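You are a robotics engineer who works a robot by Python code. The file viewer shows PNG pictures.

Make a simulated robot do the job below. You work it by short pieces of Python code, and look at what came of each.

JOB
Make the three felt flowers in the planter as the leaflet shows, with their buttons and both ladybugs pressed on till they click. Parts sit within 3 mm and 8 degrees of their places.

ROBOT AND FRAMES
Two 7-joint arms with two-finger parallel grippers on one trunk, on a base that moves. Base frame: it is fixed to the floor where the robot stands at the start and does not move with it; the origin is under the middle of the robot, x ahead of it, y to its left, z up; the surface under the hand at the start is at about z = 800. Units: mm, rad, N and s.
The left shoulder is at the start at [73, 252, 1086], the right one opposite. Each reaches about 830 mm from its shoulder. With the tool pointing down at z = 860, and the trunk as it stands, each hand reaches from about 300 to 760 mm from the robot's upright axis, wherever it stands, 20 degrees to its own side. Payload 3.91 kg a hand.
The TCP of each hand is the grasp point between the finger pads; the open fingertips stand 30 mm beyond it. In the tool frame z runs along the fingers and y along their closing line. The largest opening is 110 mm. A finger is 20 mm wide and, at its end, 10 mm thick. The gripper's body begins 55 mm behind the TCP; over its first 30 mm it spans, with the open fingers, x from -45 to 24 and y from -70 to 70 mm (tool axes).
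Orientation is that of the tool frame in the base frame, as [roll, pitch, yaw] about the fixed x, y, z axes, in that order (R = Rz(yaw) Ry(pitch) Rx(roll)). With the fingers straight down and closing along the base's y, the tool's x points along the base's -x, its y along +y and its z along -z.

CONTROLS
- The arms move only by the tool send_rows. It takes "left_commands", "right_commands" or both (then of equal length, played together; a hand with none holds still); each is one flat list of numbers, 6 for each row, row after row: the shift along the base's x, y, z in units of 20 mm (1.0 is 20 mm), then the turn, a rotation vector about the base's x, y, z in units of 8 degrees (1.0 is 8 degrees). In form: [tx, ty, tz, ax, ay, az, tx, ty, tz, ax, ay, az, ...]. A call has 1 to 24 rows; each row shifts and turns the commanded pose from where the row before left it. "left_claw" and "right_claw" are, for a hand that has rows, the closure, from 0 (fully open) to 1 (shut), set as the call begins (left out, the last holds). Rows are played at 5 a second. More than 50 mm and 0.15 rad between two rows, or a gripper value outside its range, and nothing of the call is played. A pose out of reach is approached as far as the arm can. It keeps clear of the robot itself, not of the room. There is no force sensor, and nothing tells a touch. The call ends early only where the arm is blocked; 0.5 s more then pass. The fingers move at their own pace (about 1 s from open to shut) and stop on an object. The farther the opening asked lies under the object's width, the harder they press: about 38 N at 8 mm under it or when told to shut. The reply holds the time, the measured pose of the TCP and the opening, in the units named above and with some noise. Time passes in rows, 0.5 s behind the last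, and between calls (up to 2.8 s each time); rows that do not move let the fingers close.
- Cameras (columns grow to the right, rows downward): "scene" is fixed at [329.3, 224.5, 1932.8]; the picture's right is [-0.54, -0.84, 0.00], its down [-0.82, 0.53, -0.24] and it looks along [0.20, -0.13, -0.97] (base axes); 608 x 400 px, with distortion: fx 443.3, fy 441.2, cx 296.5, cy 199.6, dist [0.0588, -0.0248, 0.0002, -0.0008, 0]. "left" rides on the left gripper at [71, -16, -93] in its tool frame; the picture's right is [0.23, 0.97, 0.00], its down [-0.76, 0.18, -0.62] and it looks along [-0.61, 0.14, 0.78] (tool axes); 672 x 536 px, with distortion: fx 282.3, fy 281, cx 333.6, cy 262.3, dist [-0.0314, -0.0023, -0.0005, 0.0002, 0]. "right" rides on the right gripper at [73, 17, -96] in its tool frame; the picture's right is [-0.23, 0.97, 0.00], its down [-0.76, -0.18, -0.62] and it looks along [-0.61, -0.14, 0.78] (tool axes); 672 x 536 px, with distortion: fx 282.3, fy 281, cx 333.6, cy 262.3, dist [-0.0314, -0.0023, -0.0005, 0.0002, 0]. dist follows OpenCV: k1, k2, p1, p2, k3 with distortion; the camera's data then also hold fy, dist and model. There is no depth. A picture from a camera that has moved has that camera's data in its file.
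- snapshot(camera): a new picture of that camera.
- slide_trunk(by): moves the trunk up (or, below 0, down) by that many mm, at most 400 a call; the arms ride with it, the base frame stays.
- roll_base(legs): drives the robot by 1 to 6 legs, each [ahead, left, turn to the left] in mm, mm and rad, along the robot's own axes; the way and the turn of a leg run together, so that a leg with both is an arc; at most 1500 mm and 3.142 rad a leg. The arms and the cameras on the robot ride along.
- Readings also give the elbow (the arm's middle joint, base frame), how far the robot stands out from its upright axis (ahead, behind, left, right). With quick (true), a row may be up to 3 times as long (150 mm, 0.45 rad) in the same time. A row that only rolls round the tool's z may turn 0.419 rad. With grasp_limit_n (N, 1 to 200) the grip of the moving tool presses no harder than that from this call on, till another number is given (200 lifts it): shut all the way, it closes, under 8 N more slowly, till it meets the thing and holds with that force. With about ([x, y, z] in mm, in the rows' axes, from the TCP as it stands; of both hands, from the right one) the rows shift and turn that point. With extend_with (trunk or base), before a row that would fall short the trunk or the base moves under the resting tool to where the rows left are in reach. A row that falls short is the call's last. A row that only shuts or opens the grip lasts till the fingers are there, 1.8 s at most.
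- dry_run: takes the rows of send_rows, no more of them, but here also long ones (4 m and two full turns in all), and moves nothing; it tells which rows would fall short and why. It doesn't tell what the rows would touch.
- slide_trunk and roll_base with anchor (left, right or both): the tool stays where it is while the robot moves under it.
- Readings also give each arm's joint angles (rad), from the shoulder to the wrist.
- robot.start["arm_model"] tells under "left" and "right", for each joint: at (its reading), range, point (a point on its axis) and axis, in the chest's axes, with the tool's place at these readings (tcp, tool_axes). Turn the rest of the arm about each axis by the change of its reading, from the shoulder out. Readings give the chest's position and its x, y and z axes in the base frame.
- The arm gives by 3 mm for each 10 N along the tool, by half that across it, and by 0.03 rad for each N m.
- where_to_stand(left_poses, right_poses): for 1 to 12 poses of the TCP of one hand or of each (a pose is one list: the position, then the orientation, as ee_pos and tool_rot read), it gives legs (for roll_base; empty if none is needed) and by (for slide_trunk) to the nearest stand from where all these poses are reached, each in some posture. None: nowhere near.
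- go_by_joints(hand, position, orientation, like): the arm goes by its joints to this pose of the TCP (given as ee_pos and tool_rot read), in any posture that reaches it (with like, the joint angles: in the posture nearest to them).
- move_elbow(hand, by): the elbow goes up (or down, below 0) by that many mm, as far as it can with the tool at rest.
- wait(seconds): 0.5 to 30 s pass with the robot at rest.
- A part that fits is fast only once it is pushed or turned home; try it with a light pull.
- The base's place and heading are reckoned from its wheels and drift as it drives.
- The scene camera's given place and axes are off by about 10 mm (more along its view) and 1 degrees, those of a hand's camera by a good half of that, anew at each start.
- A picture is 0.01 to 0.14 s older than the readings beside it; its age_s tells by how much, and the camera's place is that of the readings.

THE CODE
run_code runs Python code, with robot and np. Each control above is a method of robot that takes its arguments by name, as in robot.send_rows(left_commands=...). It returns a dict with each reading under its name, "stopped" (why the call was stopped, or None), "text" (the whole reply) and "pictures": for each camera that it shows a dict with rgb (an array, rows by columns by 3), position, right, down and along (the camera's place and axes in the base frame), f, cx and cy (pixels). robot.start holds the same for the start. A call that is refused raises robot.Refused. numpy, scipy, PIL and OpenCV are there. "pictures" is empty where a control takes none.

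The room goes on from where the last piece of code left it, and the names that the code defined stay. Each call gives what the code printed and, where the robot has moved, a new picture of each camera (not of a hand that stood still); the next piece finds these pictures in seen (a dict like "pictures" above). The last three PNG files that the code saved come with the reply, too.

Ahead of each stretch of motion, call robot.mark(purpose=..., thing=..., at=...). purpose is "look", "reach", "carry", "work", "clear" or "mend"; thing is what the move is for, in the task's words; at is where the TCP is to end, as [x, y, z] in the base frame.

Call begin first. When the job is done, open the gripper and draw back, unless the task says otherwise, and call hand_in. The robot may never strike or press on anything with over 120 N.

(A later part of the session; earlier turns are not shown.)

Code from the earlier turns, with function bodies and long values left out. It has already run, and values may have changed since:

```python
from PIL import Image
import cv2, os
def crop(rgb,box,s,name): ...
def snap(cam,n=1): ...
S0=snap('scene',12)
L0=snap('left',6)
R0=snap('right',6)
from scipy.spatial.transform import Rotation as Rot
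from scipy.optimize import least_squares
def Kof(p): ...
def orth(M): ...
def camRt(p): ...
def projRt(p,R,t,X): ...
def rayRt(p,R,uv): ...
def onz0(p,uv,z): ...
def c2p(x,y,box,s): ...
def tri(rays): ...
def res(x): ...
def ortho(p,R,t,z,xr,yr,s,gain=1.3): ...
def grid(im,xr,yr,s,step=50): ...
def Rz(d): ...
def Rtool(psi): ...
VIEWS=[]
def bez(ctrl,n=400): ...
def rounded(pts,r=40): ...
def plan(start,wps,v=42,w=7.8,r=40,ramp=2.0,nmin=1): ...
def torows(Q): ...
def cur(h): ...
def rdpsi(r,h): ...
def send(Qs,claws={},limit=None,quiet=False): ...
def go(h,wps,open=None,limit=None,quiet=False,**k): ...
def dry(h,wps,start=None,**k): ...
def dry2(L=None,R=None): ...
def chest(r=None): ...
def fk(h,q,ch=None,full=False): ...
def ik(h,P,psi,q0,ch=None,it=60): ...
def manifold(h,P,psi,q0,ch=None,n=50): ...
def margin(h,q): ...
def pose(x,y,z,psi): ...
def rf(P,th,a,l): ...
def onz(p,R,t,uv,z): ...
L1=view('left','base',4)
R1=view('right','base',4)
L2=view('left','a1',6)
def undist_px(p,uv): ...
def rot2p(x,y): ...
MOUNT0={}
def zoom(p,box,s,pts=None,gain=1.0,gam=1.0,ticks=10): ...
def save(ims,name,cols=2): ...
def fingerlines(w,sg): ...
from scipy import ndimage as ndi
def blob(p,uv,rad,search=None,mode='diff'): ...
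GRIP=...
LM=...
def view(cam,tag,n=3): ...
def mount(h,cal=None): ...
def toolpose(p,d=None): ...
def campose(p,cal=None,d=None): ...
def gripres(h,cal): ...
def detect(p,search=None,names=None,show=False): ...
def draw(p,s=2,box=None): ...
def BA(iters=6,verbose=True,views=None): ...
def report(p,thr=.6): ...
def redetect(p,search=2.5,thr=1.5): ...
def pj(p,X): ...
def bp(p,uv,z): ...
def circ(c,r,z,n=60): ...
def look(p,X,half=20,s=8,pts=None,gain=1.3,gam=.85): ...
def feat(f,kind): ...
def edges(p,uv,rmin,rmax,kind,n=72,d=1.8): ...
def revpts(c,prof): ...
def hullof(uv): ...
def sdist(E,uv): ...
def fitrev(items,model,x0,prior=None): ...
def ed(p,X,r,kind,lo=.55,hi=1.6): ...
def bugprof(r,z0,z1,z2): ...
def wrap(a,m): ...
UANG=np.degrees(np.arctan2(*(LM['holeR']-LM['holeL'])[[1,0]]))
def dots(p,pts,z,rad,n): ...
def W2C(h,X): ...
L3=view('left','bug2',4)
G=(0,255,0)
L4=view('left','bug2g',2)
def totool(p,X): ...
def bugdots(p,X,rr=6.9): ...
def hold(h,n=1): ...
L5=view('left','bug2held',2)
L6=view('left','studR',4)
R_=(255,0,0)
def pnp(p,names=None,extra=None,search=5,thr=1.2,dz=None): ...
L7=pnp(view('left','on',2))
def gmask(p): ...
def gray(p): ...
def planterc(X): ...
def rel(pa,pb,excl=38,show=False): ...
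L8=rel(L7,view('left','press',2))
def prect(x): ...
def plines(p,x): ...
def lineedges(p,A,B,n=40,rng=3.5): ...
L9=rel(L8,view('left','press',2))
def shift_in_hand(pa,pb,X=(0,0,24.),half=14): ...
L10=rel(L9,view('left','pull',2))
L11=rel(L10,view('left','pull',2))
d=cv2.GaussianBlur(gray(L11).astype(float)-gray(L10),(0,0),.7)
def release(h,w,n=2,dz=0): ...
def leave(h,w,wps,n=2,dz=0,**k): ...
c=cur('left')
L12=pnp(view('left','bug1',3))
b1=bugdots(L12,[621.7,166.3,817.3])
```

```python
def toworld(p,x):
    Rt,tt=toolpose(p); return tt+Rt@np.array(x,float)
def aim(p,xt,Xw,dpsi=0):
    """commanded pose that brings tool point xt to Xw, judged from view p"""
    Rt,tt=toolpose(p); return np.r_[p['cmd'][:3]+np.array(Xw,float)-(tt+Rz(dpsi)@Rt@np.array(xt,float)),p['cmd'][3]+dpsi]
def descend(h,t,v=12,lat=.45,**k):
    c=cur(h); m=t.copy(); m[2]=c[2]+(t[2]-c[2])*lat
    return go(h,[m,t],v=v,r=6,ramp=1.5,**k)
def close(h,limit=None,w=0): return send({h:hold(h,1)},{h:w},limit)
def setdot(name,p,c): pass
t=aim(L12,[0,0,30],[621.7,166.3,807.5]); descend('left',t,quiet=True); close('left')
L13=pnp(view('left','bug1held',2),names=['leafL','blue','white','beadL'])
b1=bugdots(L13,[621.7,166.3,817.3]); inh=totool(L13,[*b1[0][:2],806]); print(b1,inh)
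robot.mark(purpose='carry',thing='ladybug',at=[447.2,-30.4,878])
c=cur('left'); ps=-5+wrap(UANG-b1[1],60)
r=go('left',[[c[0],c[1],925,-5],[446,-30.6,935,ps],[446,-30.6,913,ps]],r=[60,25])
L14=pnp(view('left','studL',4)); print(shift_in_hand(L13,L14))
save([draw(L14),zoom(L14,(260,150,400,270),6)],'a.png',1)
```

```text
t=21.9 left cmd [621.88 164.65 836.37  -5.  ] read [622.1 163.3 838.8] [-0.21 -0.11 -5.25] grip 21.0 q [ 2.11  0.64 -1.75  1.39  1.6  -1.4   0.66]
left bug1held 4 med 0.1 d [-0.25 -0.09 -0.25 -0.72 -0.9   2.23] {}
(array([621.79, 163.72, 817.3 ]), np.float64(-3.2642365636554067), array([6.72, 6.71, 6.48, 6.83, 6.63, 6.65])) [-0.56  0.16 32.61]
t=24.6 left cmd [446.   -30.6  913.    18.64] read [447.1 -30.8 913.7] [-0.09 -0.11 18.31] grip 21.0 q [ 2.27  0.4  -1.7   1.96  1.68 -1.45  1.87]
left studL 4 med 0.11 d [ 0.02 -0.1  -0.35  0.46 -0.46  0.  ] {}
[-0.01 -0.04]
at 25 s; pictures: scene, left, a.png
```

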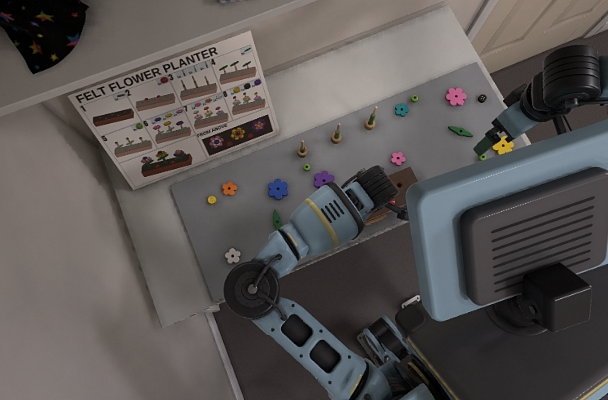

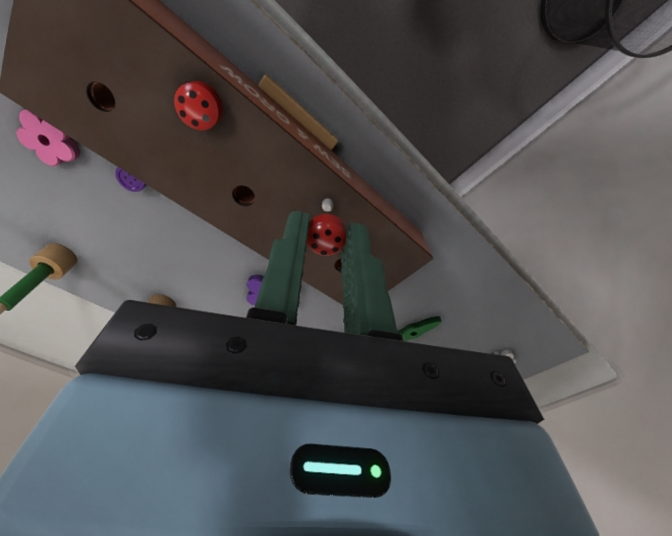

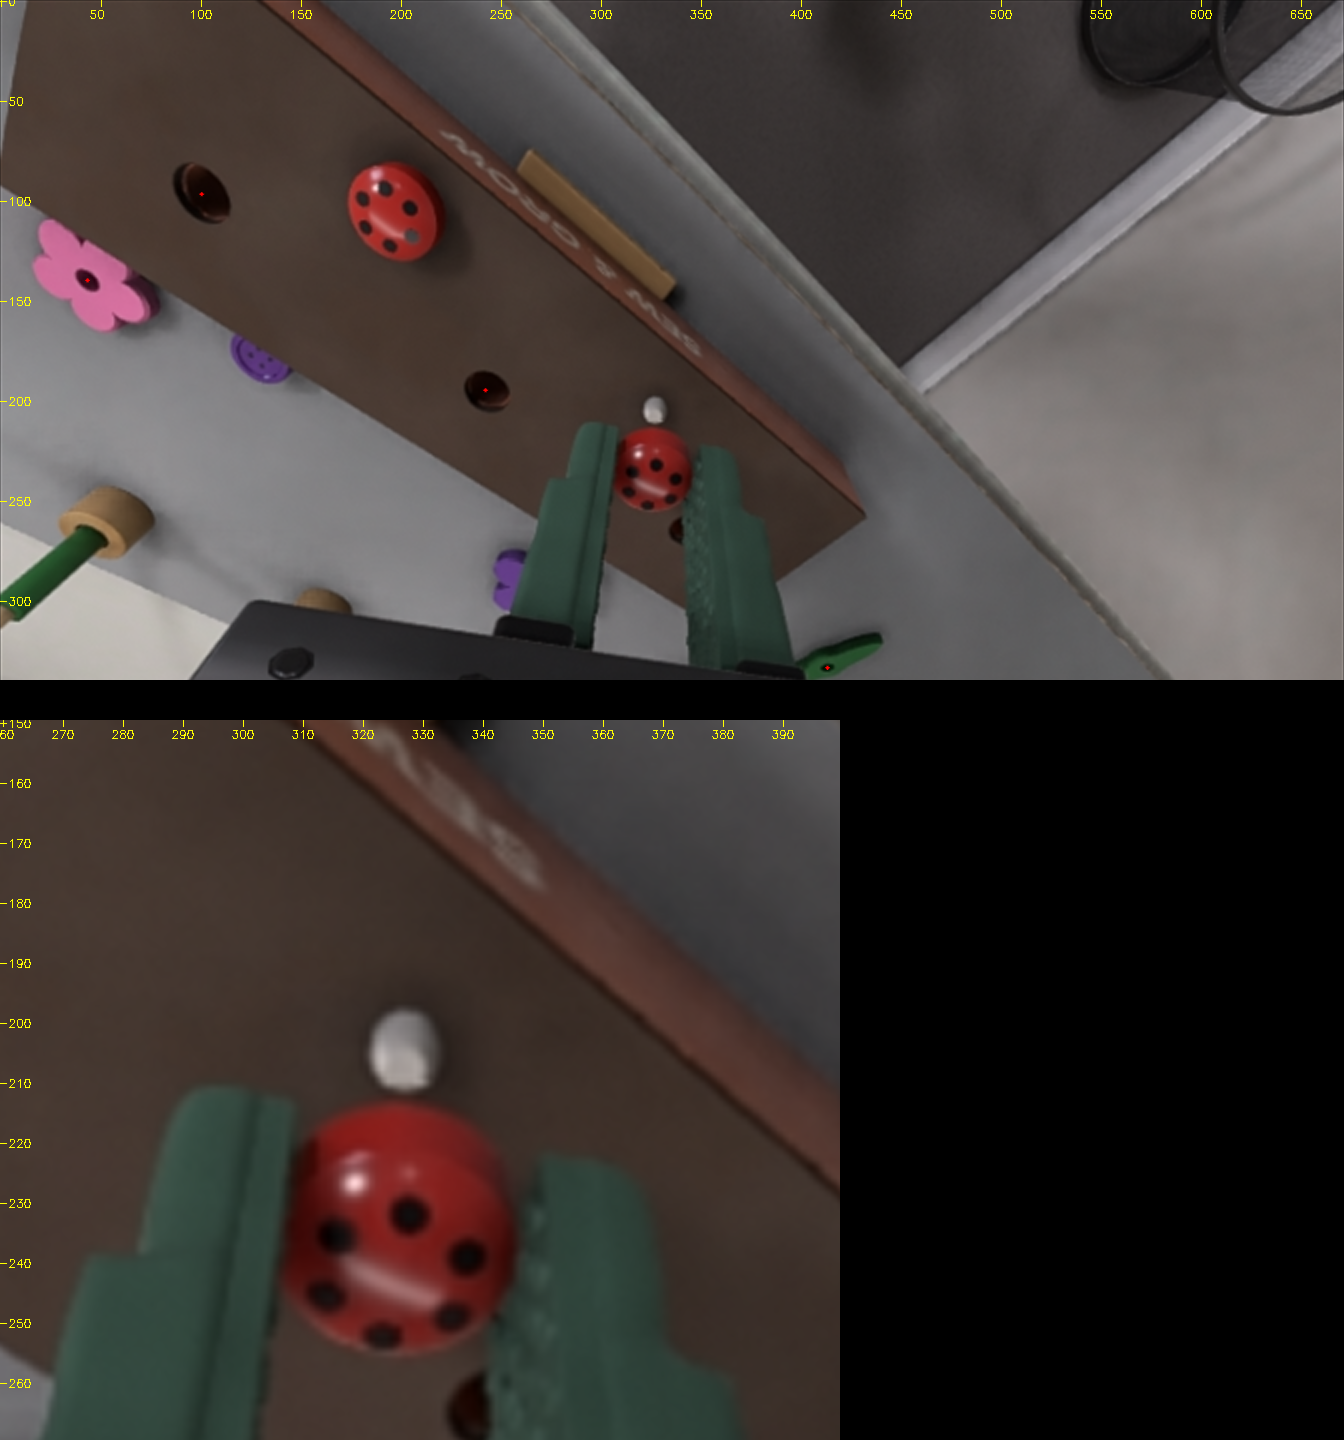

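```python
Rm,tm=mount('left')
for w,uvs in ((109.9,[(223.8,196.0),(425.0,237.6)]),(19.7,[(309.5,212.7),(348.3,221.6)]),(21.0,[(308.3,212.5),(349.3,221.8)])):
    X=onz(L0,Rm,tm,uvs,30); print(w,X.ravel(),X[1,1]-X[0,1]-w)
ch=(chest(robot.start)[0],np.array([77.5,-79.8,1096.]))
for p in VIEWS:
    if p['cam']=='left' and p['tag']!='start':
        rd=p['read']; P_,R_2=fk('left',rd['left_joint angles'],ch); Rg,tg=camRt(p); Rr=Rot.from_euler('xyz',rd['left_tool_rot']).as_matrix()
        print(p['tag'].ljust(9),'vis',p['d'][3:],'ee',np.array(rd['left_ee_pos'])-p['cmd'][:3],'fk',P_-p['cmd'][:3],'camgiven',tg-Rr@MOUNT0['left'][1]-p['cmd'][:3],rd['chest position'])
print(r['text'])
```

```text
109.9 [  9.59 -55.06  30.     9.63  54.84  30.  ] -0.00046638788046493573
19.7 [ 10.11 -11.05  30.     9.6   10.19  30.  ] 1.5441970920309238
21.0 [ 10.08 -11.69  30.     9.61  10.75  30.  ] 1.4341154138732932
base      vis [0.81 0.63 0.64] ee [ 0.   0.2 -0.1] fk [0.46 0.46 0.52] camgiven [ 2.13 -1.14 -0.74] [76.7, -80.3, 1096.4]
a1        vis [1.03 0.31 1.38] ee [0.7 1.6 2. ] fk [0.96 1.27 0.3 ] camgiven [ 1.25  0.86 -0.38] [77.9, -79.5, 1095.9]
bug2      vis [ 2.53 -0.23 -0.17] ee [ 3.9 -0.1 -0.4] fk [ 2.49  0.29 -1.33] camgiven [ 2.05 -0.24 -1.28] [78.0, -79.5, 1096.0]
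bug2g     vis [1.69 0.86 0.25] ee [2.6 0.8 0.3] fk [ 1.7   1.34 -0.25] camgiven [0.8  0.4  0.66] [77.5, -79.6, 1095.9]
bug2held  vis [ 0.91 -0.39  1.18] ee [1.2 0.2 2.1] fk [ 0.57 -0.04  0.46] camgiven [ 0.5  -0.75  0.04] [77.8, -79.8, 1095.7]
studR     vis [ 1.82 -0.15  0.46] ee [2.1 0.  0.2] fk [1.69 0.17 3.03] camgiven [ 2.27 -1.14  0.04] [78.7, -80.3, 1094.3]
on        vis [ 1.51 -0.05  2.52] ee [2.65 0.9  2.1 ] fk [1.74 0.41 4.7 ] camgiven [ 2.02 -0.24  1.34] [78.7, -80.3, 1094.3]
press     vis [1.51 0.18 8.72] ee [2.55 0.9  9.1 ] fk [ 2.29 -0.01 10.09] camgiven [0.84 0.85 7.88] [77.2, -78.1, 1094.9]
press     vis [ 1.53  0.15 11.68] ee [ 2.55  0.9  12.  ] fk [ 2.28  0.34 12.42] camgiven [ 0.92  0.88 10.92] [77.1, -78.1, 1094.8]
pull      vis [ 1.61  0.09 -1.4 ] ee [ 2.55  0.8  -1.  ] fk [1.35 0.21 1.33] camgiven [ 0.84  0.71 -2.25] [77.8, -78.1, 1095.9]
pull      vis [ 1.6   0.08 -2.7 ] ee [ 2.55  0.8  -2.3 ] fk [1.35 0.21 0.03] camgiven [ 0.84  0.71 -3.55] [77.9, -78.0, 1095.9]
bug1      vis [-0.22  1.79  1.13] ee [1.4 1.1 0.1] fk [-0.52  2.18  0.71] camgiven [-0.84  0.63 -0.13] [78.2, -79.2, 1096.2]
bug1held  vis [-0.72 -0.9   2.23] ee [ 0.22 -1.35  2.43] fk [-0.76 -0.02  1.64] camgiven [-1.46  0.14  2.01] [78.7, -80.4, 1096.1]
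studL     vis [ 0.46 -0.46  0.  ] ee [ 1.1 -0.2  0.7] fk [ 0.34  0.32 -3.82] camgiven [ 1.4   0.51 -0.78] [77.8, -79.7, 1098.9]
t: 24.6
left_ee_pos: [447.1, -30.8, 913.7]
left_tool_rot: [-3.14, 0.002, -2.822]
left_grip_width: 21.0
left_joint angles: [2.265, 0.4, -1.7, 1.962, 1.682, -1.454, 1.868]
left_elbow: [408.1, 273.8, 1135.6]
right_ee_pos: [395.9, -293.7, 1153.6]
right_tool_rot: [3.141, 0.0, 3.141]
right_grip_width: 110.0
right_joint angles: [0.25, 2.461, 0.826, 1.998, -0.667, 1.492, -2.243]
right_elbow: [189.2, -523.6, 1345.2]
left joints allow a turn about the tool's z of: [4.887, -1.571]
trunk travel left (down, up): [-350.0, 164.0]
robot x, y, heading: [24.8, -80.2, -0.0]
stands out: [477.0, 306.0, 415.0, 522.0]
chest position: [77.8, -79.7, 1098.9]
chest axes: [[0.8609, -0.0011, -0.5088], [0.0012, 1.0, -0.0001], [0.5088, -0.0005, 0.8609]]
at 25 s; pictures: none, as the robot has not moved
```

```python
ims=[]
for p,w in ((L2,109.9),(L3,46.1),(L12,42.1),(L14,21.0)):
    for sg in (-1,1):
        uv=projRt(p,Rm,tm,np.array([9.57,sg*w/2,30]))[0]
        ims.append(zoom(p,(uv[0]-14,uv[1]-10,uv[0]+14,uv[1]+18),14,[(projRt(p,Rm,tm,np.array([[9.57,sg*w/2,15],[9.57,sg*w/2,30],[-9.57,sg*w/2,30]])),(255,0,0),1)],2.0,.9,5))
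save(ims,'a.png',4)
```

```text
at 25 s; pictures: a.png
```

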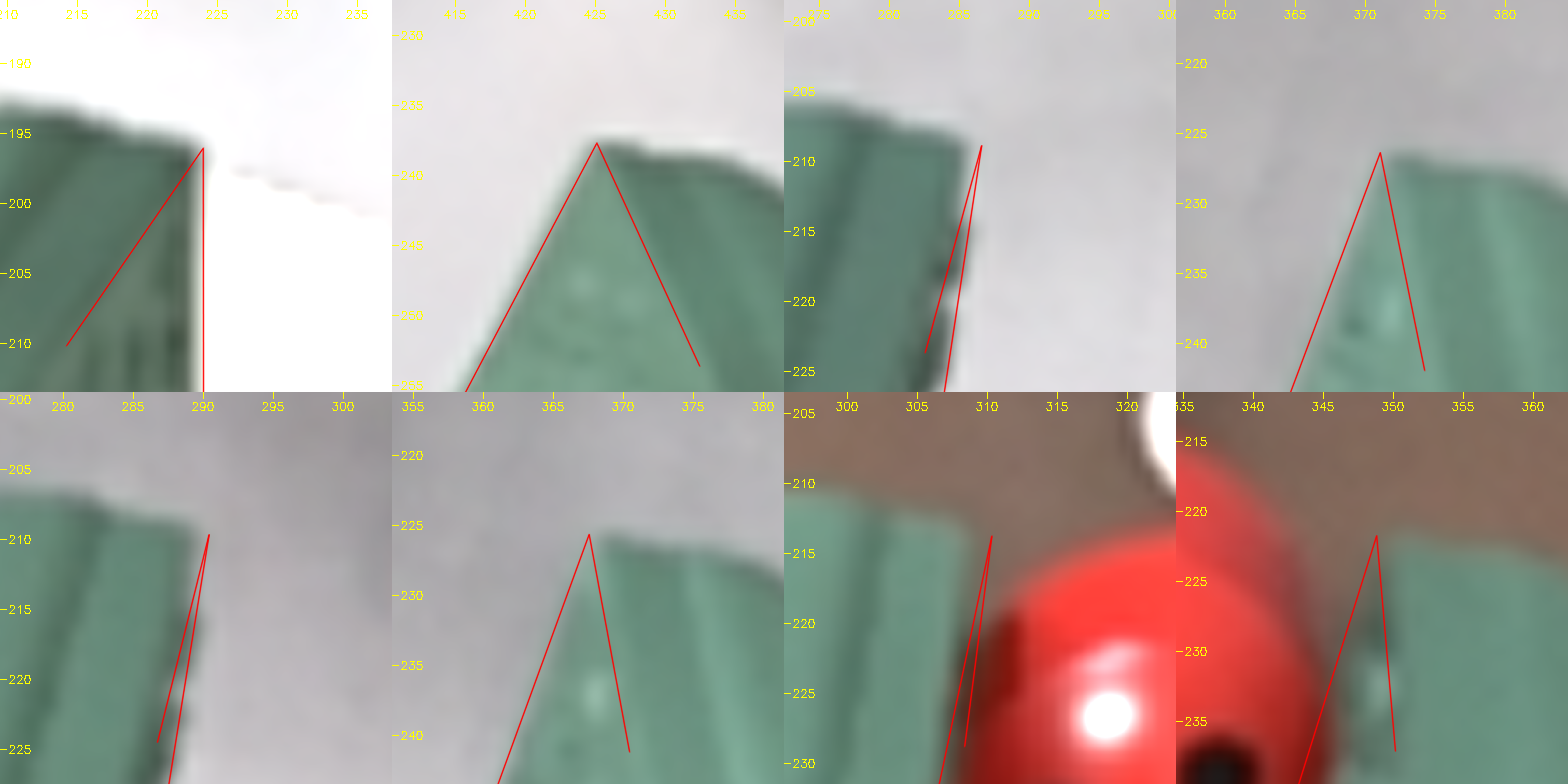

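```python
def gripres(h,cal):
    a,sx,sz,y1,y2=cal['g']; Y=55.8; pts=np.array([[a,-Y,30],[-a,-Y,30],[a,Y,30],[-a,Y,30],[sx,-y2,sz],[sx,-y1,sz],[sx,y1,sz],[sx,y2,sz]])
    return (projRt(L0,*mount(h,cal),pts)-np.array(GRIP[h]['tips']+GRIP[h]['scr'])).ravel()
for p in VIEWS:
    if p['cam']!='scene': p['wc']=.6
L5['wc']=L13['wc']=.2
L14['obs'].pop('leafL',None)
z0=LM['blue'].copy()
BA(5,2); dW=LM['blue']-z0; print('shift',dW)
for p in VIEWS:
    if p['obs']: report(p)
it=[ed(p,np.array([693.6,257.3,811])+dW,11,'yellow') for p in ([L2,L3,L4,L5,R0,L1])]
xy,e=fitrev(it,lambda x:revpts(x,[(x[2],x[3]),(x[2],x[4])]),[694,258,11,805,816]);print(xy,e)
```

```text
cost 84.0 nobs 102
left [ -0.1   -0.13  -0.22  13.29   0.04 -10.89] +- [0.04 0.09 0.06 0.24 0.16 0.19]
right [-0.42 -0.09 -0.12 -6.42  0.31  3.28] +- [0.04 0.1  0.05 0.22 0.15 0.17]
scene [-0.   -0.46 -0.16  4.26 -4.32 10.21] +- [0.17 0.21 0.07 4.3  3.28 2.15]
g [  9.71  22.91 -63.72  25.33  46.14] odo [-0.8   0.43 -0.  ] off [-0.05 -0.02 -0.07  1.38  0.28  0.44] [-0.   -0.01 -0.    0.6   0.03 -0.08]
holeR [ 455.72 -167.38  846.83] [0.4  0.39 0.5 ]
holeM [470.45 -80.69 846.79] [0.39 0.35 0.52]
holeL [485.37   6.31 847.18] [0.38 0.36 0.51]
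pinkS [ 521.3  -218.36  815.8 ] [0.47 0.44 0.51]
teal [ 630.79 -310.63  815.82] [0.65 0.58 0.54]
leafL [550.09 145.92 815.81] [0.36 0.34 0.51]
blue [624.31  96.45 816.36] [0.39 0.32 0.49]
orange [695.94 203.55 815.93] [0.54 0.47 0.56]
white [537.57 287.85 815.84] [0.42 0.52 0.53]
leafR1 [ 491.81 -405.09  815.91] [0.64 0.7  0.57]
leafR2 [ 344.81 -409.53  815.96] [0.59 0.71 0.57]
beadR1 [ 638.   -357.67  823.64] [0.71 0.65 0.59]
beadL [632.47   0.72 823.46] [0.42 0.39 0.55]
purple [577.34 -17.6  816.13] [0.41 0.37 0.53]
pink [ 581.15 -457.56  815.96] [0.79 0.83 0.57]
yellow [ 398.2  -471.6   815.97] [0.64 0.81 0.57]
beadR2 [ 401.44 -403.79  823.55] [0.59 0.7  0.65]
shift [-0.67 -0.42  1.9 ]
left start 9 med 0.11 d [-0.08 -0.07 -0.07  0.92  0.01  0.39] {}
right start 12 med 0.06 d [-0.01 -0.03  0.02  0.7  -0.34 -0.01] {}
scene start 15 med 0.16 d [0. 0. 0. 0. 0. 0.] {}
left base 12 med 0.12 d [-0.06 -0.07 -0.09  1.01  0.61  0.37] {}
right base 15 med 0.13 d [ 0.01 -0.02 -0.03  0.76  0.41 -0.19] {}
scene base 12 med 0.14 d [0. 0. 0. 0. 0. 0.] {}
left a1 6 med 0.06 d [-0.09  0.03 -0.15  1.32  0.29  1.4 ] {}
left bug2 3 med 0.05 d [-0.05  0.04 -0.1   3.13 -0.42 -0.44] {}
left bug2g 1 med 0.01 d [-0.03 -0.05 -0.04  2.16  0.74  0.32] {}
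left bug2held 1 med 0.01 d [-0.15 -0.22 -0.09  1.05 -0.15  2.08] {}
left studR 5 med 0.2 d [ 0.05  0.04 -0.04  2.2  -0.01  0.33] {}
left bug1 4 med 0.05 d [-0.23 -0.05  0.09  0.42  1.5   0.94] {}
left bug1held 4 med 0.01 d [-0.21 -0.09 -0.26 -0.07 -1.15  2.06] {}
left studL 3 med 0.05 d [ 0.01 -0.08 -0.33  0.68 -0.11  0.05] {}
[693.84 257.64  10.07 807.48 817.84] 0.20346170269922936
at 25 s; pictures: none, as the robot has not moved
```

```python
MAT=808.; PT=848.
it=[ed(p,[446.5,-30.5,851],4.0,'bright') for p in ([L0,L1,R0,R1,L6,L14,L14])]
x,e=fitrev(it,lambda x:revpts(x,[(x[2],PT),(x[2],x[3]-.8),(x[2]-.8,x[3])]),[446.5,-30.5,3.3,855]); print(x,e)
s14=fitrev(it[-1:],lambda y:revpts(y,[(x[2],PT),(x[2],x[3]-.8),(x[2]-.8,x[3])]),x[:2])[0]; print(s14)
print('placed bug',bugdots(L14,[431.6,-118,859.2]))
b1=bugdots(L13,[621.5,163.5,819.2]); inh=totool(L13,[*b1[0][:2],MAT]); print(b1,inh,toworld(L14,inh))
Xb=toworld(L14,inh)
save([look(L14,[*s14,851],14,16,[(pj(L14,circ(s14,3.5,PT)),R_,1),(pj(L14,circ(s14,2.6,x[3])),R_,1)]),look(L14,Xb+[0,0,5],28,8,[(pj(L14,circ(Xb,11,Xb[2]+z)),G,1) for z in (0,6)])],'a.png',2)
```

```text
[446.08 -31.38   3.17 854.36] 0.15757392521368274
[446.07 -31.25]
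placed bug (array([ 431.25, -118.19,  859.2 ]), np.float64(20.432915417925905), array([6.69, 6.74, 6.7 , 6.68, 6.65, 6.98]))
(array([621.11, 163.36, 819.2 ]), np.float64(-3.2847421753742245), array([6.72, 6.7 , 6.48, 6.82, 6.62, 6.64])) [ 0.75 -0.1  30.44] [446.04 -31.03 882.62]
at 25 s; pictures: a.png
```

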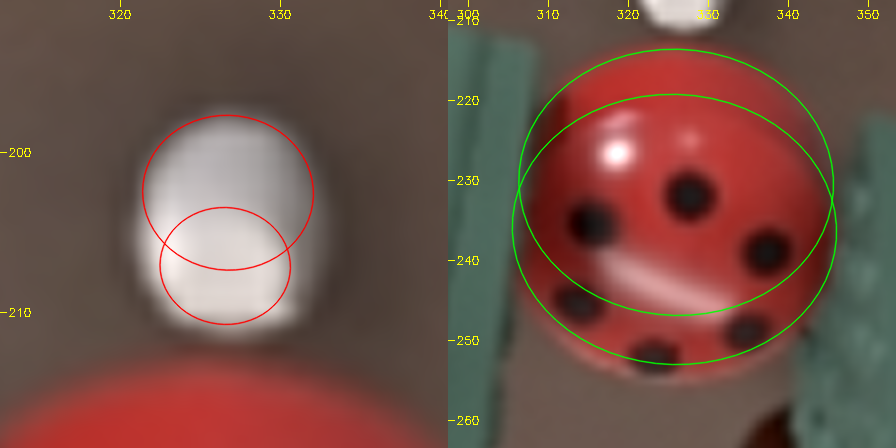

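```python
def insert(h,t,zs,v=11,slow=2.8):
    """go to t[:2] on the way down to zs, then slowly to t[2]"""
    c=cur(h); a=t.copy(); a[2]=zs; m=t.copy(); m[2]=c[2]+(zs-c[2])*.5
    Q1=plan(c,[m,a],v=v,r=5,ramp=1); n=max(1,int(np.ceil(abs(zs-t[2])/slow)))
    return send({h:np.vstack([Q1,np.linspace(a,t,n+1)[1:]])})
t=aim(L14,inh,[446.07,-31.1,PT]); zseat=t[2]; t[2]-=1
insert('left',t,zseat+9)
L15=pnp(view('left','on',2),names=['holeR','holeM','pinkS']); print(toworld(L15,inh),shift_in_hand(L14,L15),bugdots(L15,[431.25,-118.2,859.2]))
```

```text
t=26.6 left cmd [446.03 -30.67 877.38  18.64] read [445.7 -31.7 879.9] [-0.21  0.06 18.31] grip 21.0 q [ 2.23  0.4  -1.75  1.97  1.62 -1.4   1.87]
left on 2 med 0.12 d [-0.15 -0.02 -0.35  0.2  -0.07  1.94] {}
[445.56 -31.14 848.89] [ 0.05 -0.12] (array([ 431.28, -118.28,  859.2 ]), np.float64(20.87440558298805), array([6.66, 6.79, 6.74, 6.67, 6.62, 7.42]))
at 27 s; pictures: scene, left
```

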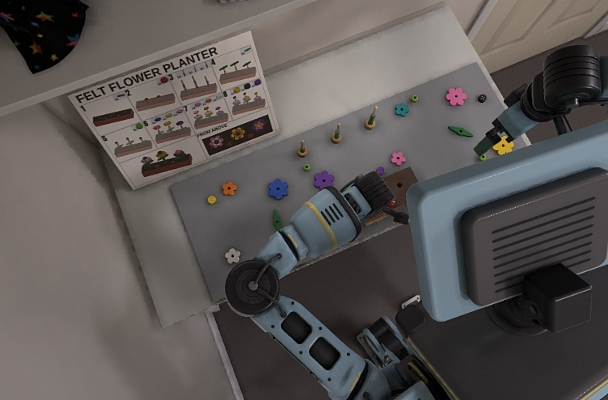

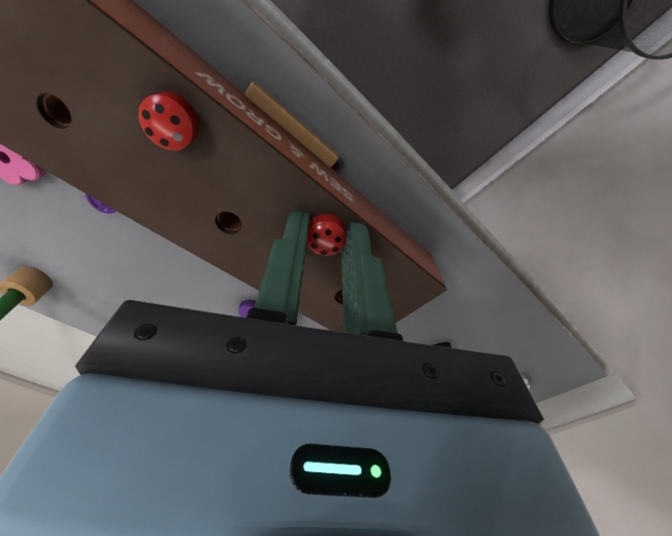

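```python
robot.mark(purpose='work',thing='ladybug',at=[446,-31,878.4])
c=cur('left'); r=send({'left':np.array([c+[0,0,dz,0] for dz in (0,-3,-6,-9,-9)])})
L16=rel(L15,view('left','press',2)); print(shift_in_hand(L15,L16))
c=cur('left'); r=send({'left':np.array([c+[0,0,dz,0] for dz in (0,6,10.5,12.8)])})
L17=rel(L16,view('left','pull',2)); print(shift_in_hand(L15,L17))
```

```text
t=27.4 left cmd [446.03 -30.67 868.38  18.64] read [445.6 -31.7 879.9] [-0.26 -0.23 18.25] grip 21.0 q [ 2.23  0.39 -1.75  1.96  1.62 -1.4   1.88]
rel: n 60 med px 0.05 move [-0.1   0.04 -0.04] rot [-0.07 -0.14  0.05] tcp [446.14 -30.69 879.28] minus cmd [ 0.11 -0.02 10.9 ]
[0.01 0.02]
t=28.2 left cmd [446.03 -30.67 881.18  18.64] read [445.7 -31.8 879.9] [-0.15 -0.11 18.25] grip 21.0 q [ 2.23  0.39 -1.75  1.97  1.62 -1.4   1.88]
rel: n 65 med px 0.06 move [ 0.13 -0.05  0.02] rot [ 0.11  0.16 -0.03] tcp [446.27 -30.74 879.3 ] minus cmd [ 0.23 -0.07 -1.88]
[0. 0.]
at 28 s; pictures: scene
```

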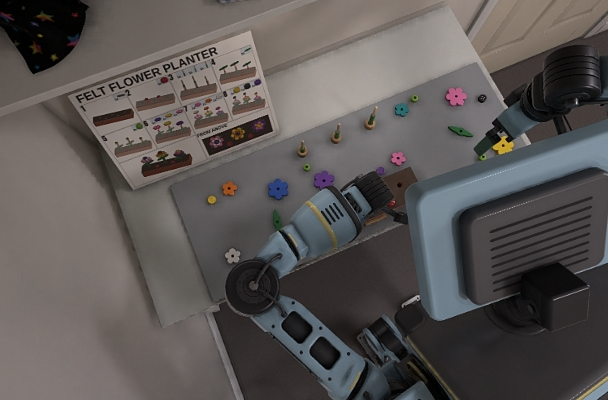

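```python
robot.mark(purpose='clear',thing='ladybug',at=[446,-31,900])
r=send({'left':hold('left',2)},{'left':36})
L18=rel(L17,view('left','free',3))
print(bugdots(L18,[446.07,-31.1,859.2]),bugdots(L18,[431.25,-118.2,859.2]))
for p in (L15,L16,L17,L18): p['obs']={}
save([zoom(L18,(260,170,400,270),6)],'a.png',1)
```

```text
t=29.0 left cmd [446.03 -30.67 881.18  18.64] read [447.  -30.2 880.5] [-0.09 -0.17 18.77] grip 36.0 q [ 2.23  0.39 -1.75  1.97  1.62 -1.41  1.89]
rel: n 59 med px 0.09 move [0.1  0.01 1.12] rot [ 0.05 -0.07  0.57] tcp [446.36 -30.73 880.42] minus cmd [ 0.33 -0.06 -0.76]
(array([446.59, -30.57, 859.2 ]), np.float64(20.3371611162331), array([8.43, 7.41, 6.95, 7.18, 7.18, 6.71])) (array([ 431.36, -118.33,  859.2 ]), np.float64(20.985383437015972), array([6.64, 6.82, 6.74, 6.69, 6.65, 7.46]))
at 29 s; pictures: scene, left, a.png
```

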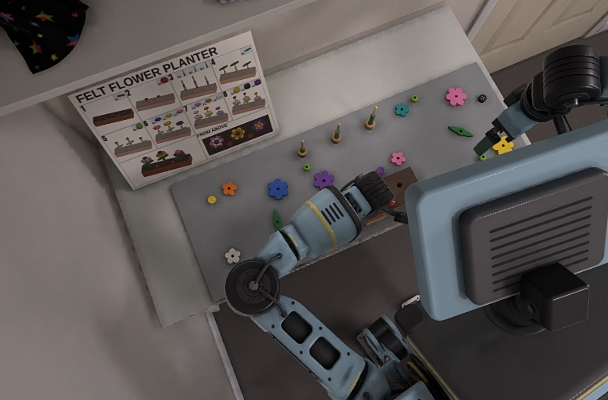

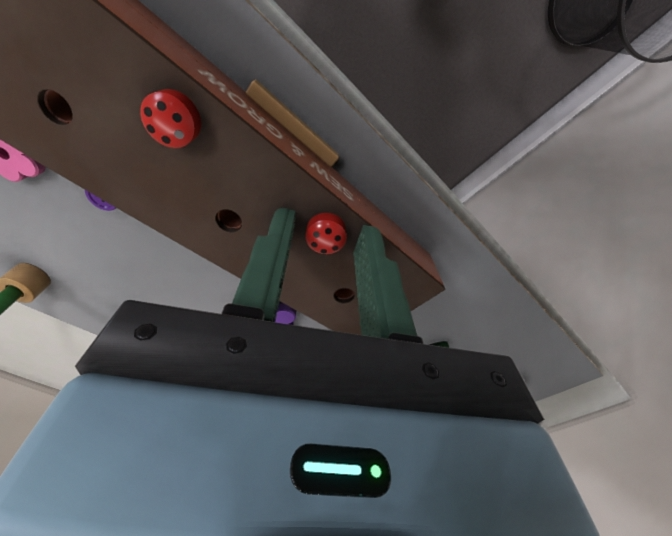

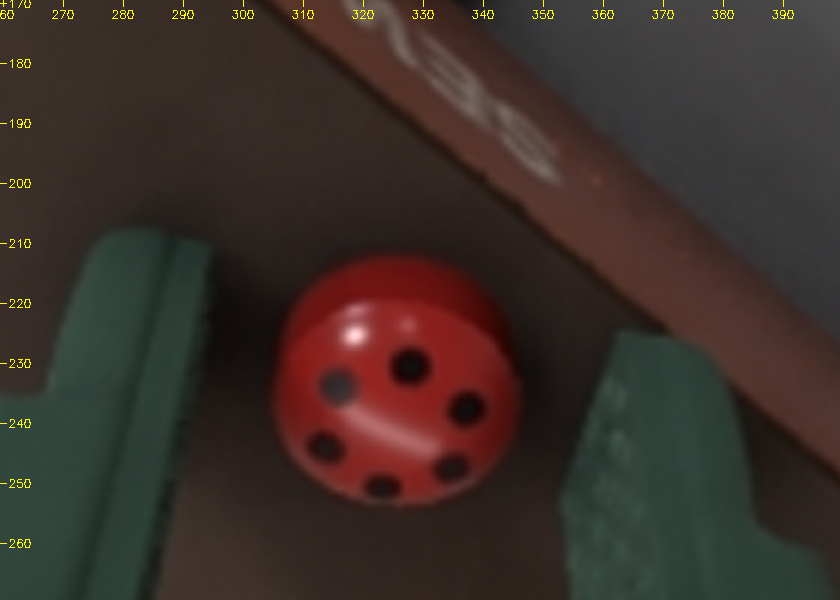

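```python
def stemlines(p,s,col=(255,0,0)):
    x,y,zs,zt=s[:4]; rg,rd=5.3,3.0
    return [(pj(p,circ((x,y),rg,zs)),col,1),(pj(p,circ((x,y),rd,zs)),col,1),(pj(p,circ((x,y),rd,zt-1.5)),col,1),(pj(p,circ((x,y),rd-1.2,zt)),col,1),(pj(p,circ((x,y),13,824)),(0,255,255),1),(pj(p,circ((x,y),13,808)),(0,255,255),1)]
SM={'short':[676.5,-12.5,841,890],'med':[660,-111,856,905],'tall':[643.5,-210,871,920]}
def stemlook(p,s,sc=5,pad=14):
    uv=pj(p,[[s[0],s[1],808],[s[0],s[1],s[3]]]); lo=uv.min(0)-pad-[12,12]; hi=uv.max(0)+pad+[12,12]
    return zoom(p,(*lo,*hi),sc,stemlines(p,s),1.3,.9)
save([stemlook(L2,SM['short'],7,8),stemlook(L2,SM['med'],5,8),stemlook(L1,SM['short'],7,8),stemlook(L1,SM['tall'],6,8),stemlook(R0,SM['med'],7,8),stemlook(R0,SM['tall'],7,8)],'a.png',3)
```

```text
at 29 s; pictures: a.png
```

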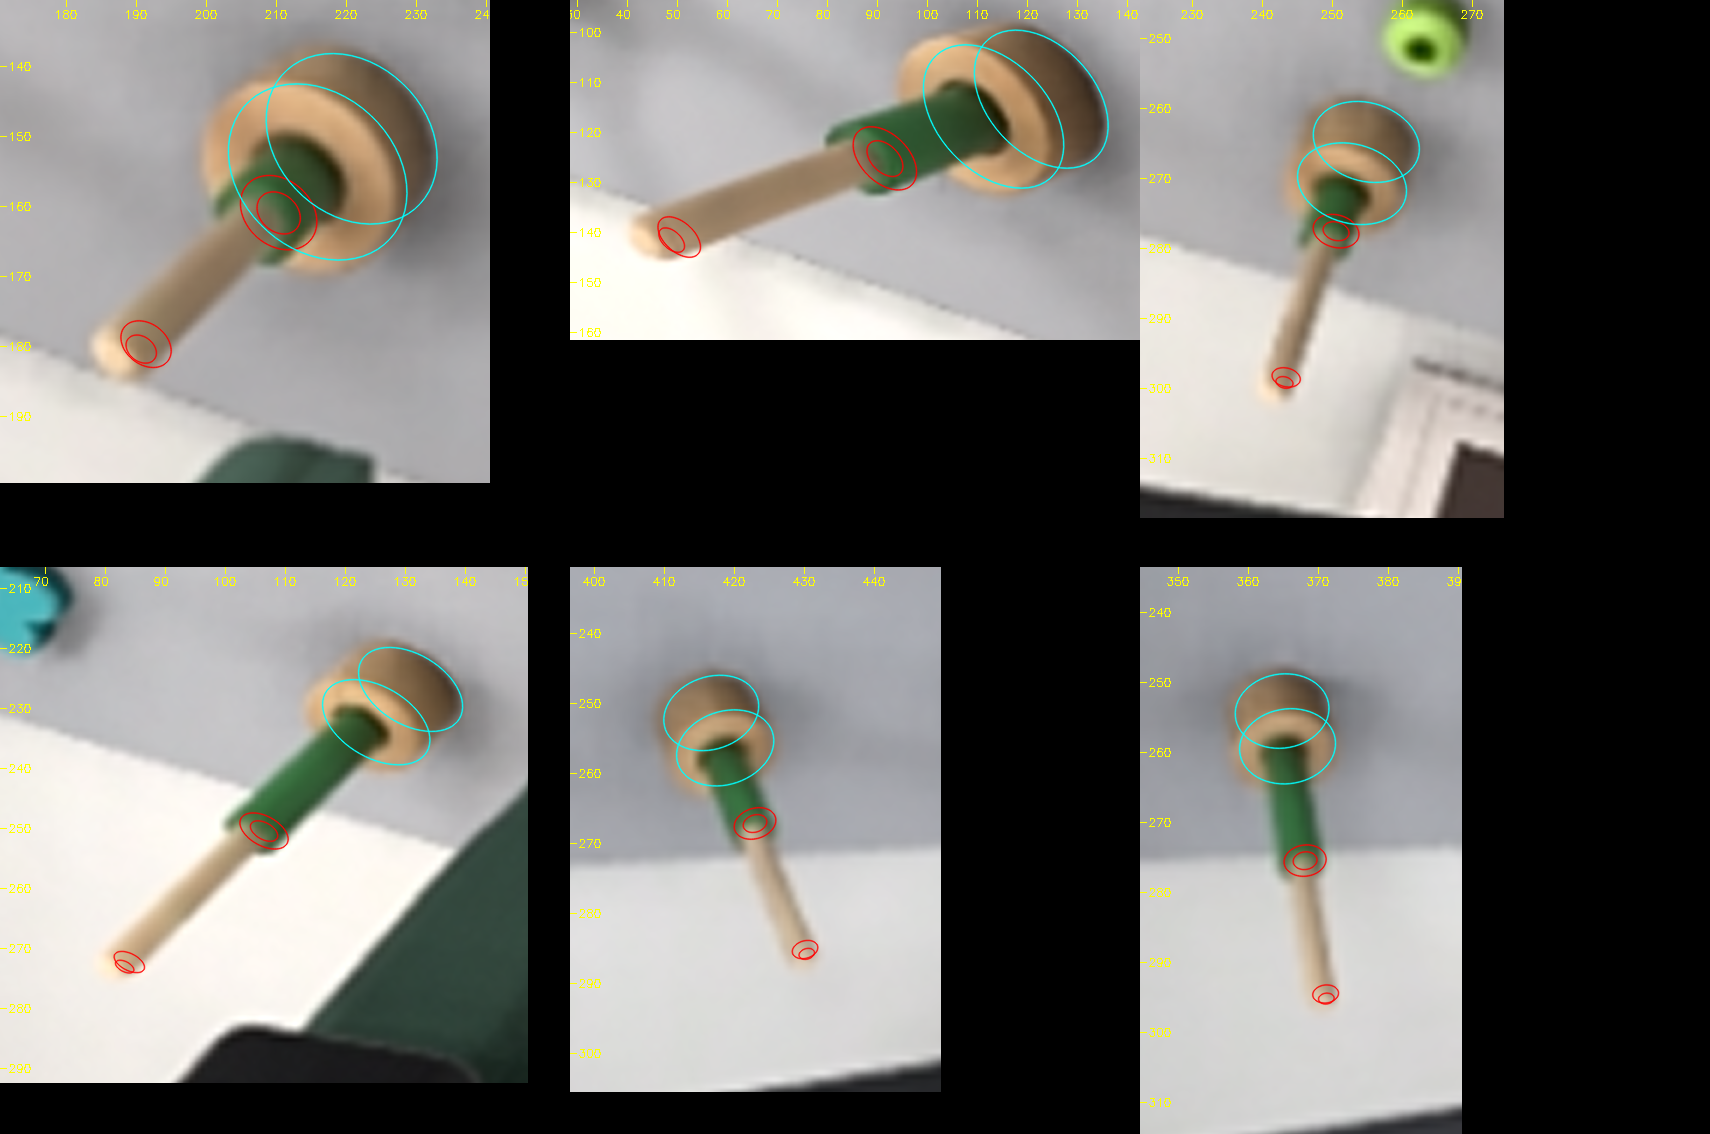

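```python
def cylpts(P0,a,prof,n=40):
    a=np.array(a,float); a/=np.linalg.norm(a); e1=np.cross([0,1,0],a); e1/=np.linalg.norm(e1); e2=np.cross(a,e1)
    t=np.linspace(0,2*np.pi,n,endpoint=False); ring=np.outer(np.cos(t),e1)+np.outer(np.sin(t),e2)
    return np.vstack([np.array(P0)+a*h+r*ring for r,h in prof])
def hullsamples(uv,step=1.5):
    v,_=hullof(uv); s=np.r_[0,np.cumsum(np.linalg.norm(np.diff(v,axis=0),axis=1))]; t=np.arange(0,s[-1],step)
    P=np.c_[np.interp(t,s,v[:,0]),np.interp(t,s,v[:,1])]; T=np.roll(P,-1,0)-np.roll(P,1,0); T/=np.linalg.norm(T,axis=1)[:,None]
    return P,np.c_[T[:,1],-T[:,0]]
def findedge(p,P,N,rng,gmin=.5):
    s=np.arange(-rng-1.5,rng+1.51,.1); U=P[:,None,0]+s*N[:,None,0]; V=P[:,None,1]+s*N[:,None,1]
    if 'cf' not in p: p['cf']=[ndi.spline_filter(p['f32'][...,c],3) for c in range(3)]
    pr=np.array([ndi.map_coordinates(p['cf'][c],[V,U],order=3,prefilter=False,mode='nearest') for c in range(3)])
    g=np.linalg.norm(ndi.gaussian_filter1d(pr,5,axis=2,order=1),axis=0); g[:,abs(s)>rng]=0; i=g.argmax(1)
    ok=(g.max(1)>gmin)&(abs(s[i])<rng-.15); return P+s[i][:,None]*N,ok
def fitparts(views,model,x0,sig,rngs=(3,2,1.3),mask=True,occ=None,use=None):
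    x=np.array(x0,float); x0=x.copy(); sig=np.array(sig,float)
    for rng in rngs:
        data=[]
        for p in views:
            parts=[pj(p,X) for X in model(x)]; H,W=p['rgb'].shape[:2]
            if mask and p['cam']!='scene':
                if 'gm' not in p: p['gm']=gmask(p)
            for k,uv in enumerate(parts):
                if use is not None and k not in use: continue
                P,N=hullsamples(uv); ok=(P[:,0]>5)&(P[:,1]>5)&(P[:,0]<W-6)&(P[:,1]<H-6); P,N=P[ok],N[ok]
                if not len(P): continue
                ok=np.ones(len(P),bool)
                if mask and p['cam']!='scene': ok&=p['gm'][P[:,1].astype(int),P[:,0].astype(int)]>0
                for j,o in enumerate(parts):
                    if j!=k and (occ is None or (k,j) in occ): ok&=sdist(P,o)>1.2
                P,N=P[ok],N[ok]
                if len(P):
                    E,ok=findedge(p,P,N,rng)
                    if ok.any(): data.append((p,k,E[ok]))
        def f(x):
            m=model(x); return np.concatenate([sdist(E,pj(p,m[k])) for p,k,E in data]+[(x-x0)/sig*.3])
        s=least_squares(f,x,loss='cauchy',f_scale=.35,x_scale=np.minimum(sig,1),max_nfev=25); x=s.x
    return x,np.median(abs(s.fun)),len(s.fun)
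def outline(p,parts,col=(255,0,0)): return [(hullof(pj(p,X))[0],col,1) for X in parts]
def stem_in_holder(x):
    # x: holder x,y, tilt x,y, shoulder z, tip z, rg, rd, rh, zh
    a=[x[2],x[3],1]; P0=[x[0],x[1],816]
    return [cylpts(P0,a,[(x[6],8),(x[6],x[4]-816)]),cylpts(P0,a,[(x[7],x[4]-816),(x[7],x[5]-817.2),(x[7]-1.2,x[5]-816)]),cylpts([x[0],x[1],MAT],[0,0,1],[(x[8],0),(x[8],x[9]-MAT)])]
SM={'short':[676.5,-14,843,892],'med':[659.5,-112.5,858,907],'tall':[642.5,-211.5,873,922]}
SV={'short':[L0,L1,L2,L3,L12,S0],'med':[L2,R0,S0],'tall':[L0,L1,R0,R1,L14,S0]}
STEM={}
for k,s in SM.items():
    x,e,n=fitparts(SV[k],stem_in_holder,[s[0],s[1],0,0,s[2],s[3],5.4,3.2,14,825],[5,5,.02,.02,5,5,.5,.5,2,3]); STEM[k]=x; print(k,x,x[2:4]*57.3,e,n)
def stemlook(p,x,sc=5,pad=20):
    uv=pj(p,[[x[0],x[1],808],[x[0],x[1],x[5]]]); lo=uv.min(0)-pad; hi=uv.max(0)+pad
    return zoom(p,(*lo,*hi),sc,outline(p,stem_in_holder(x)),1.3,.9)
save([stemlook(L2,STEM['short'],7),stemlook(L2,STEM['med'],4),stemlook(L12,STEM['short'],3),stemlook(L1,STEM['tall'],6),stemlook(R0,STEM['med'],7),stemlook(R0,STEM['tall'],7)],'a.png',3)
```

```text
short [676.31 -13.7    0.    -0.   845.95 893.75   5.84   3.41  13.84 827.81] [ 0.02 -0.05] 0.1621042316323269 567
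med [ 659.62 -112.58   -0.      0.    860.2   908.24    5.83    3.28   13.89  827.32] [-0.04  0.23] 0.10328593753547466 236
tall [ 642.49 -211.04    0.01    0.    874.38  920.07    5.78    3.13   13.85  827.96] [0.32 0.06] 0.10859717024210624 462
at 29 s; pictures: a.png
```

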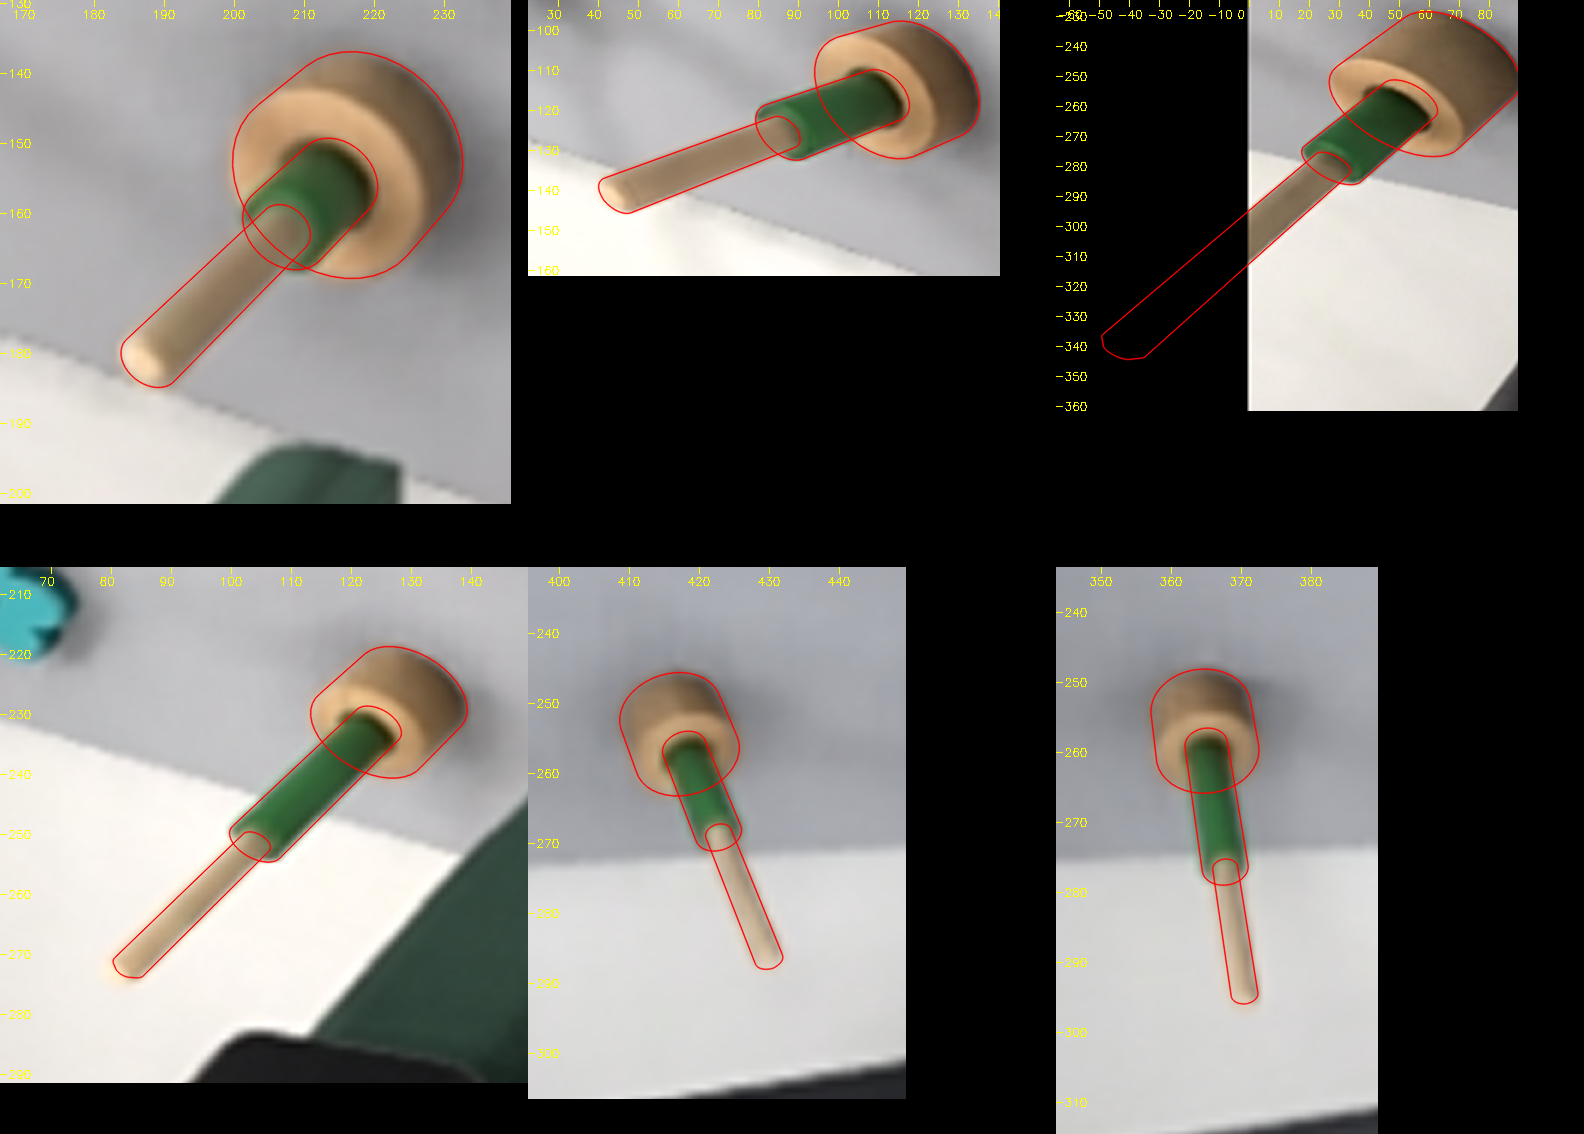

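```python
print(dry('left',[[446,-30.7,945,18],[674.5,-13.7,950,0],[674.5,-13.7,866,0],[674.5,-13.7,950,0],[455,-167,950,0],[455,-167,880,0]]))
robot.mark(purpose='reach',thing='short stem',at=[676.3,-13.7,866])
r=go('left',[[446,-30.7,945,18.6],[674.5,-13.7,955,0],[674.5,-13.7,932,0]],r=[45,22])
L19=pnp(view('left','short',3))
def stem_fix(x,s):
    y=np.array(s,float); y[:len(x)]=x; return stem_in_holder(y)
for k,zs in (('short',846),('med',860),('tall',874)): STEM[k][4:]=[zs,zs+48,5.9,3.4,13.9,828]
x,e,n=fitparts([L19],lambda x:stem_fix(x,STEM['short']),STEM['short'][:4],[5,5,.005,.005]); print(x,e,n,toolpose(L19)[1])
save([zoom(L19,(0,0,672,340),2,outline(L19,stem_fix(x,STEM['short']))+[(np.array(list(L19['obs'].values())),R_)],ticks=50)],'a.png')
```

```text
every row is in reach
t=31.3 left cmd [674.5 -13.7 932.    0. ] read [676.5 -13.  934.6] [-0.15  0.29 -0.21] grip 36.0 q [ 2.21  0.08 -1.65  0.81  1.7  -1.59  0.73]
left short 5 med 0.1 d [-0.18  0.3  -0.18  2.07  0.99  1.84] {}
[676.37 -13.96  -0.01  -0.  ] 0.17702335721838836 117 [676.57 -12.71 933.84]
at 31 s; pictures: scene, left, a.png
```

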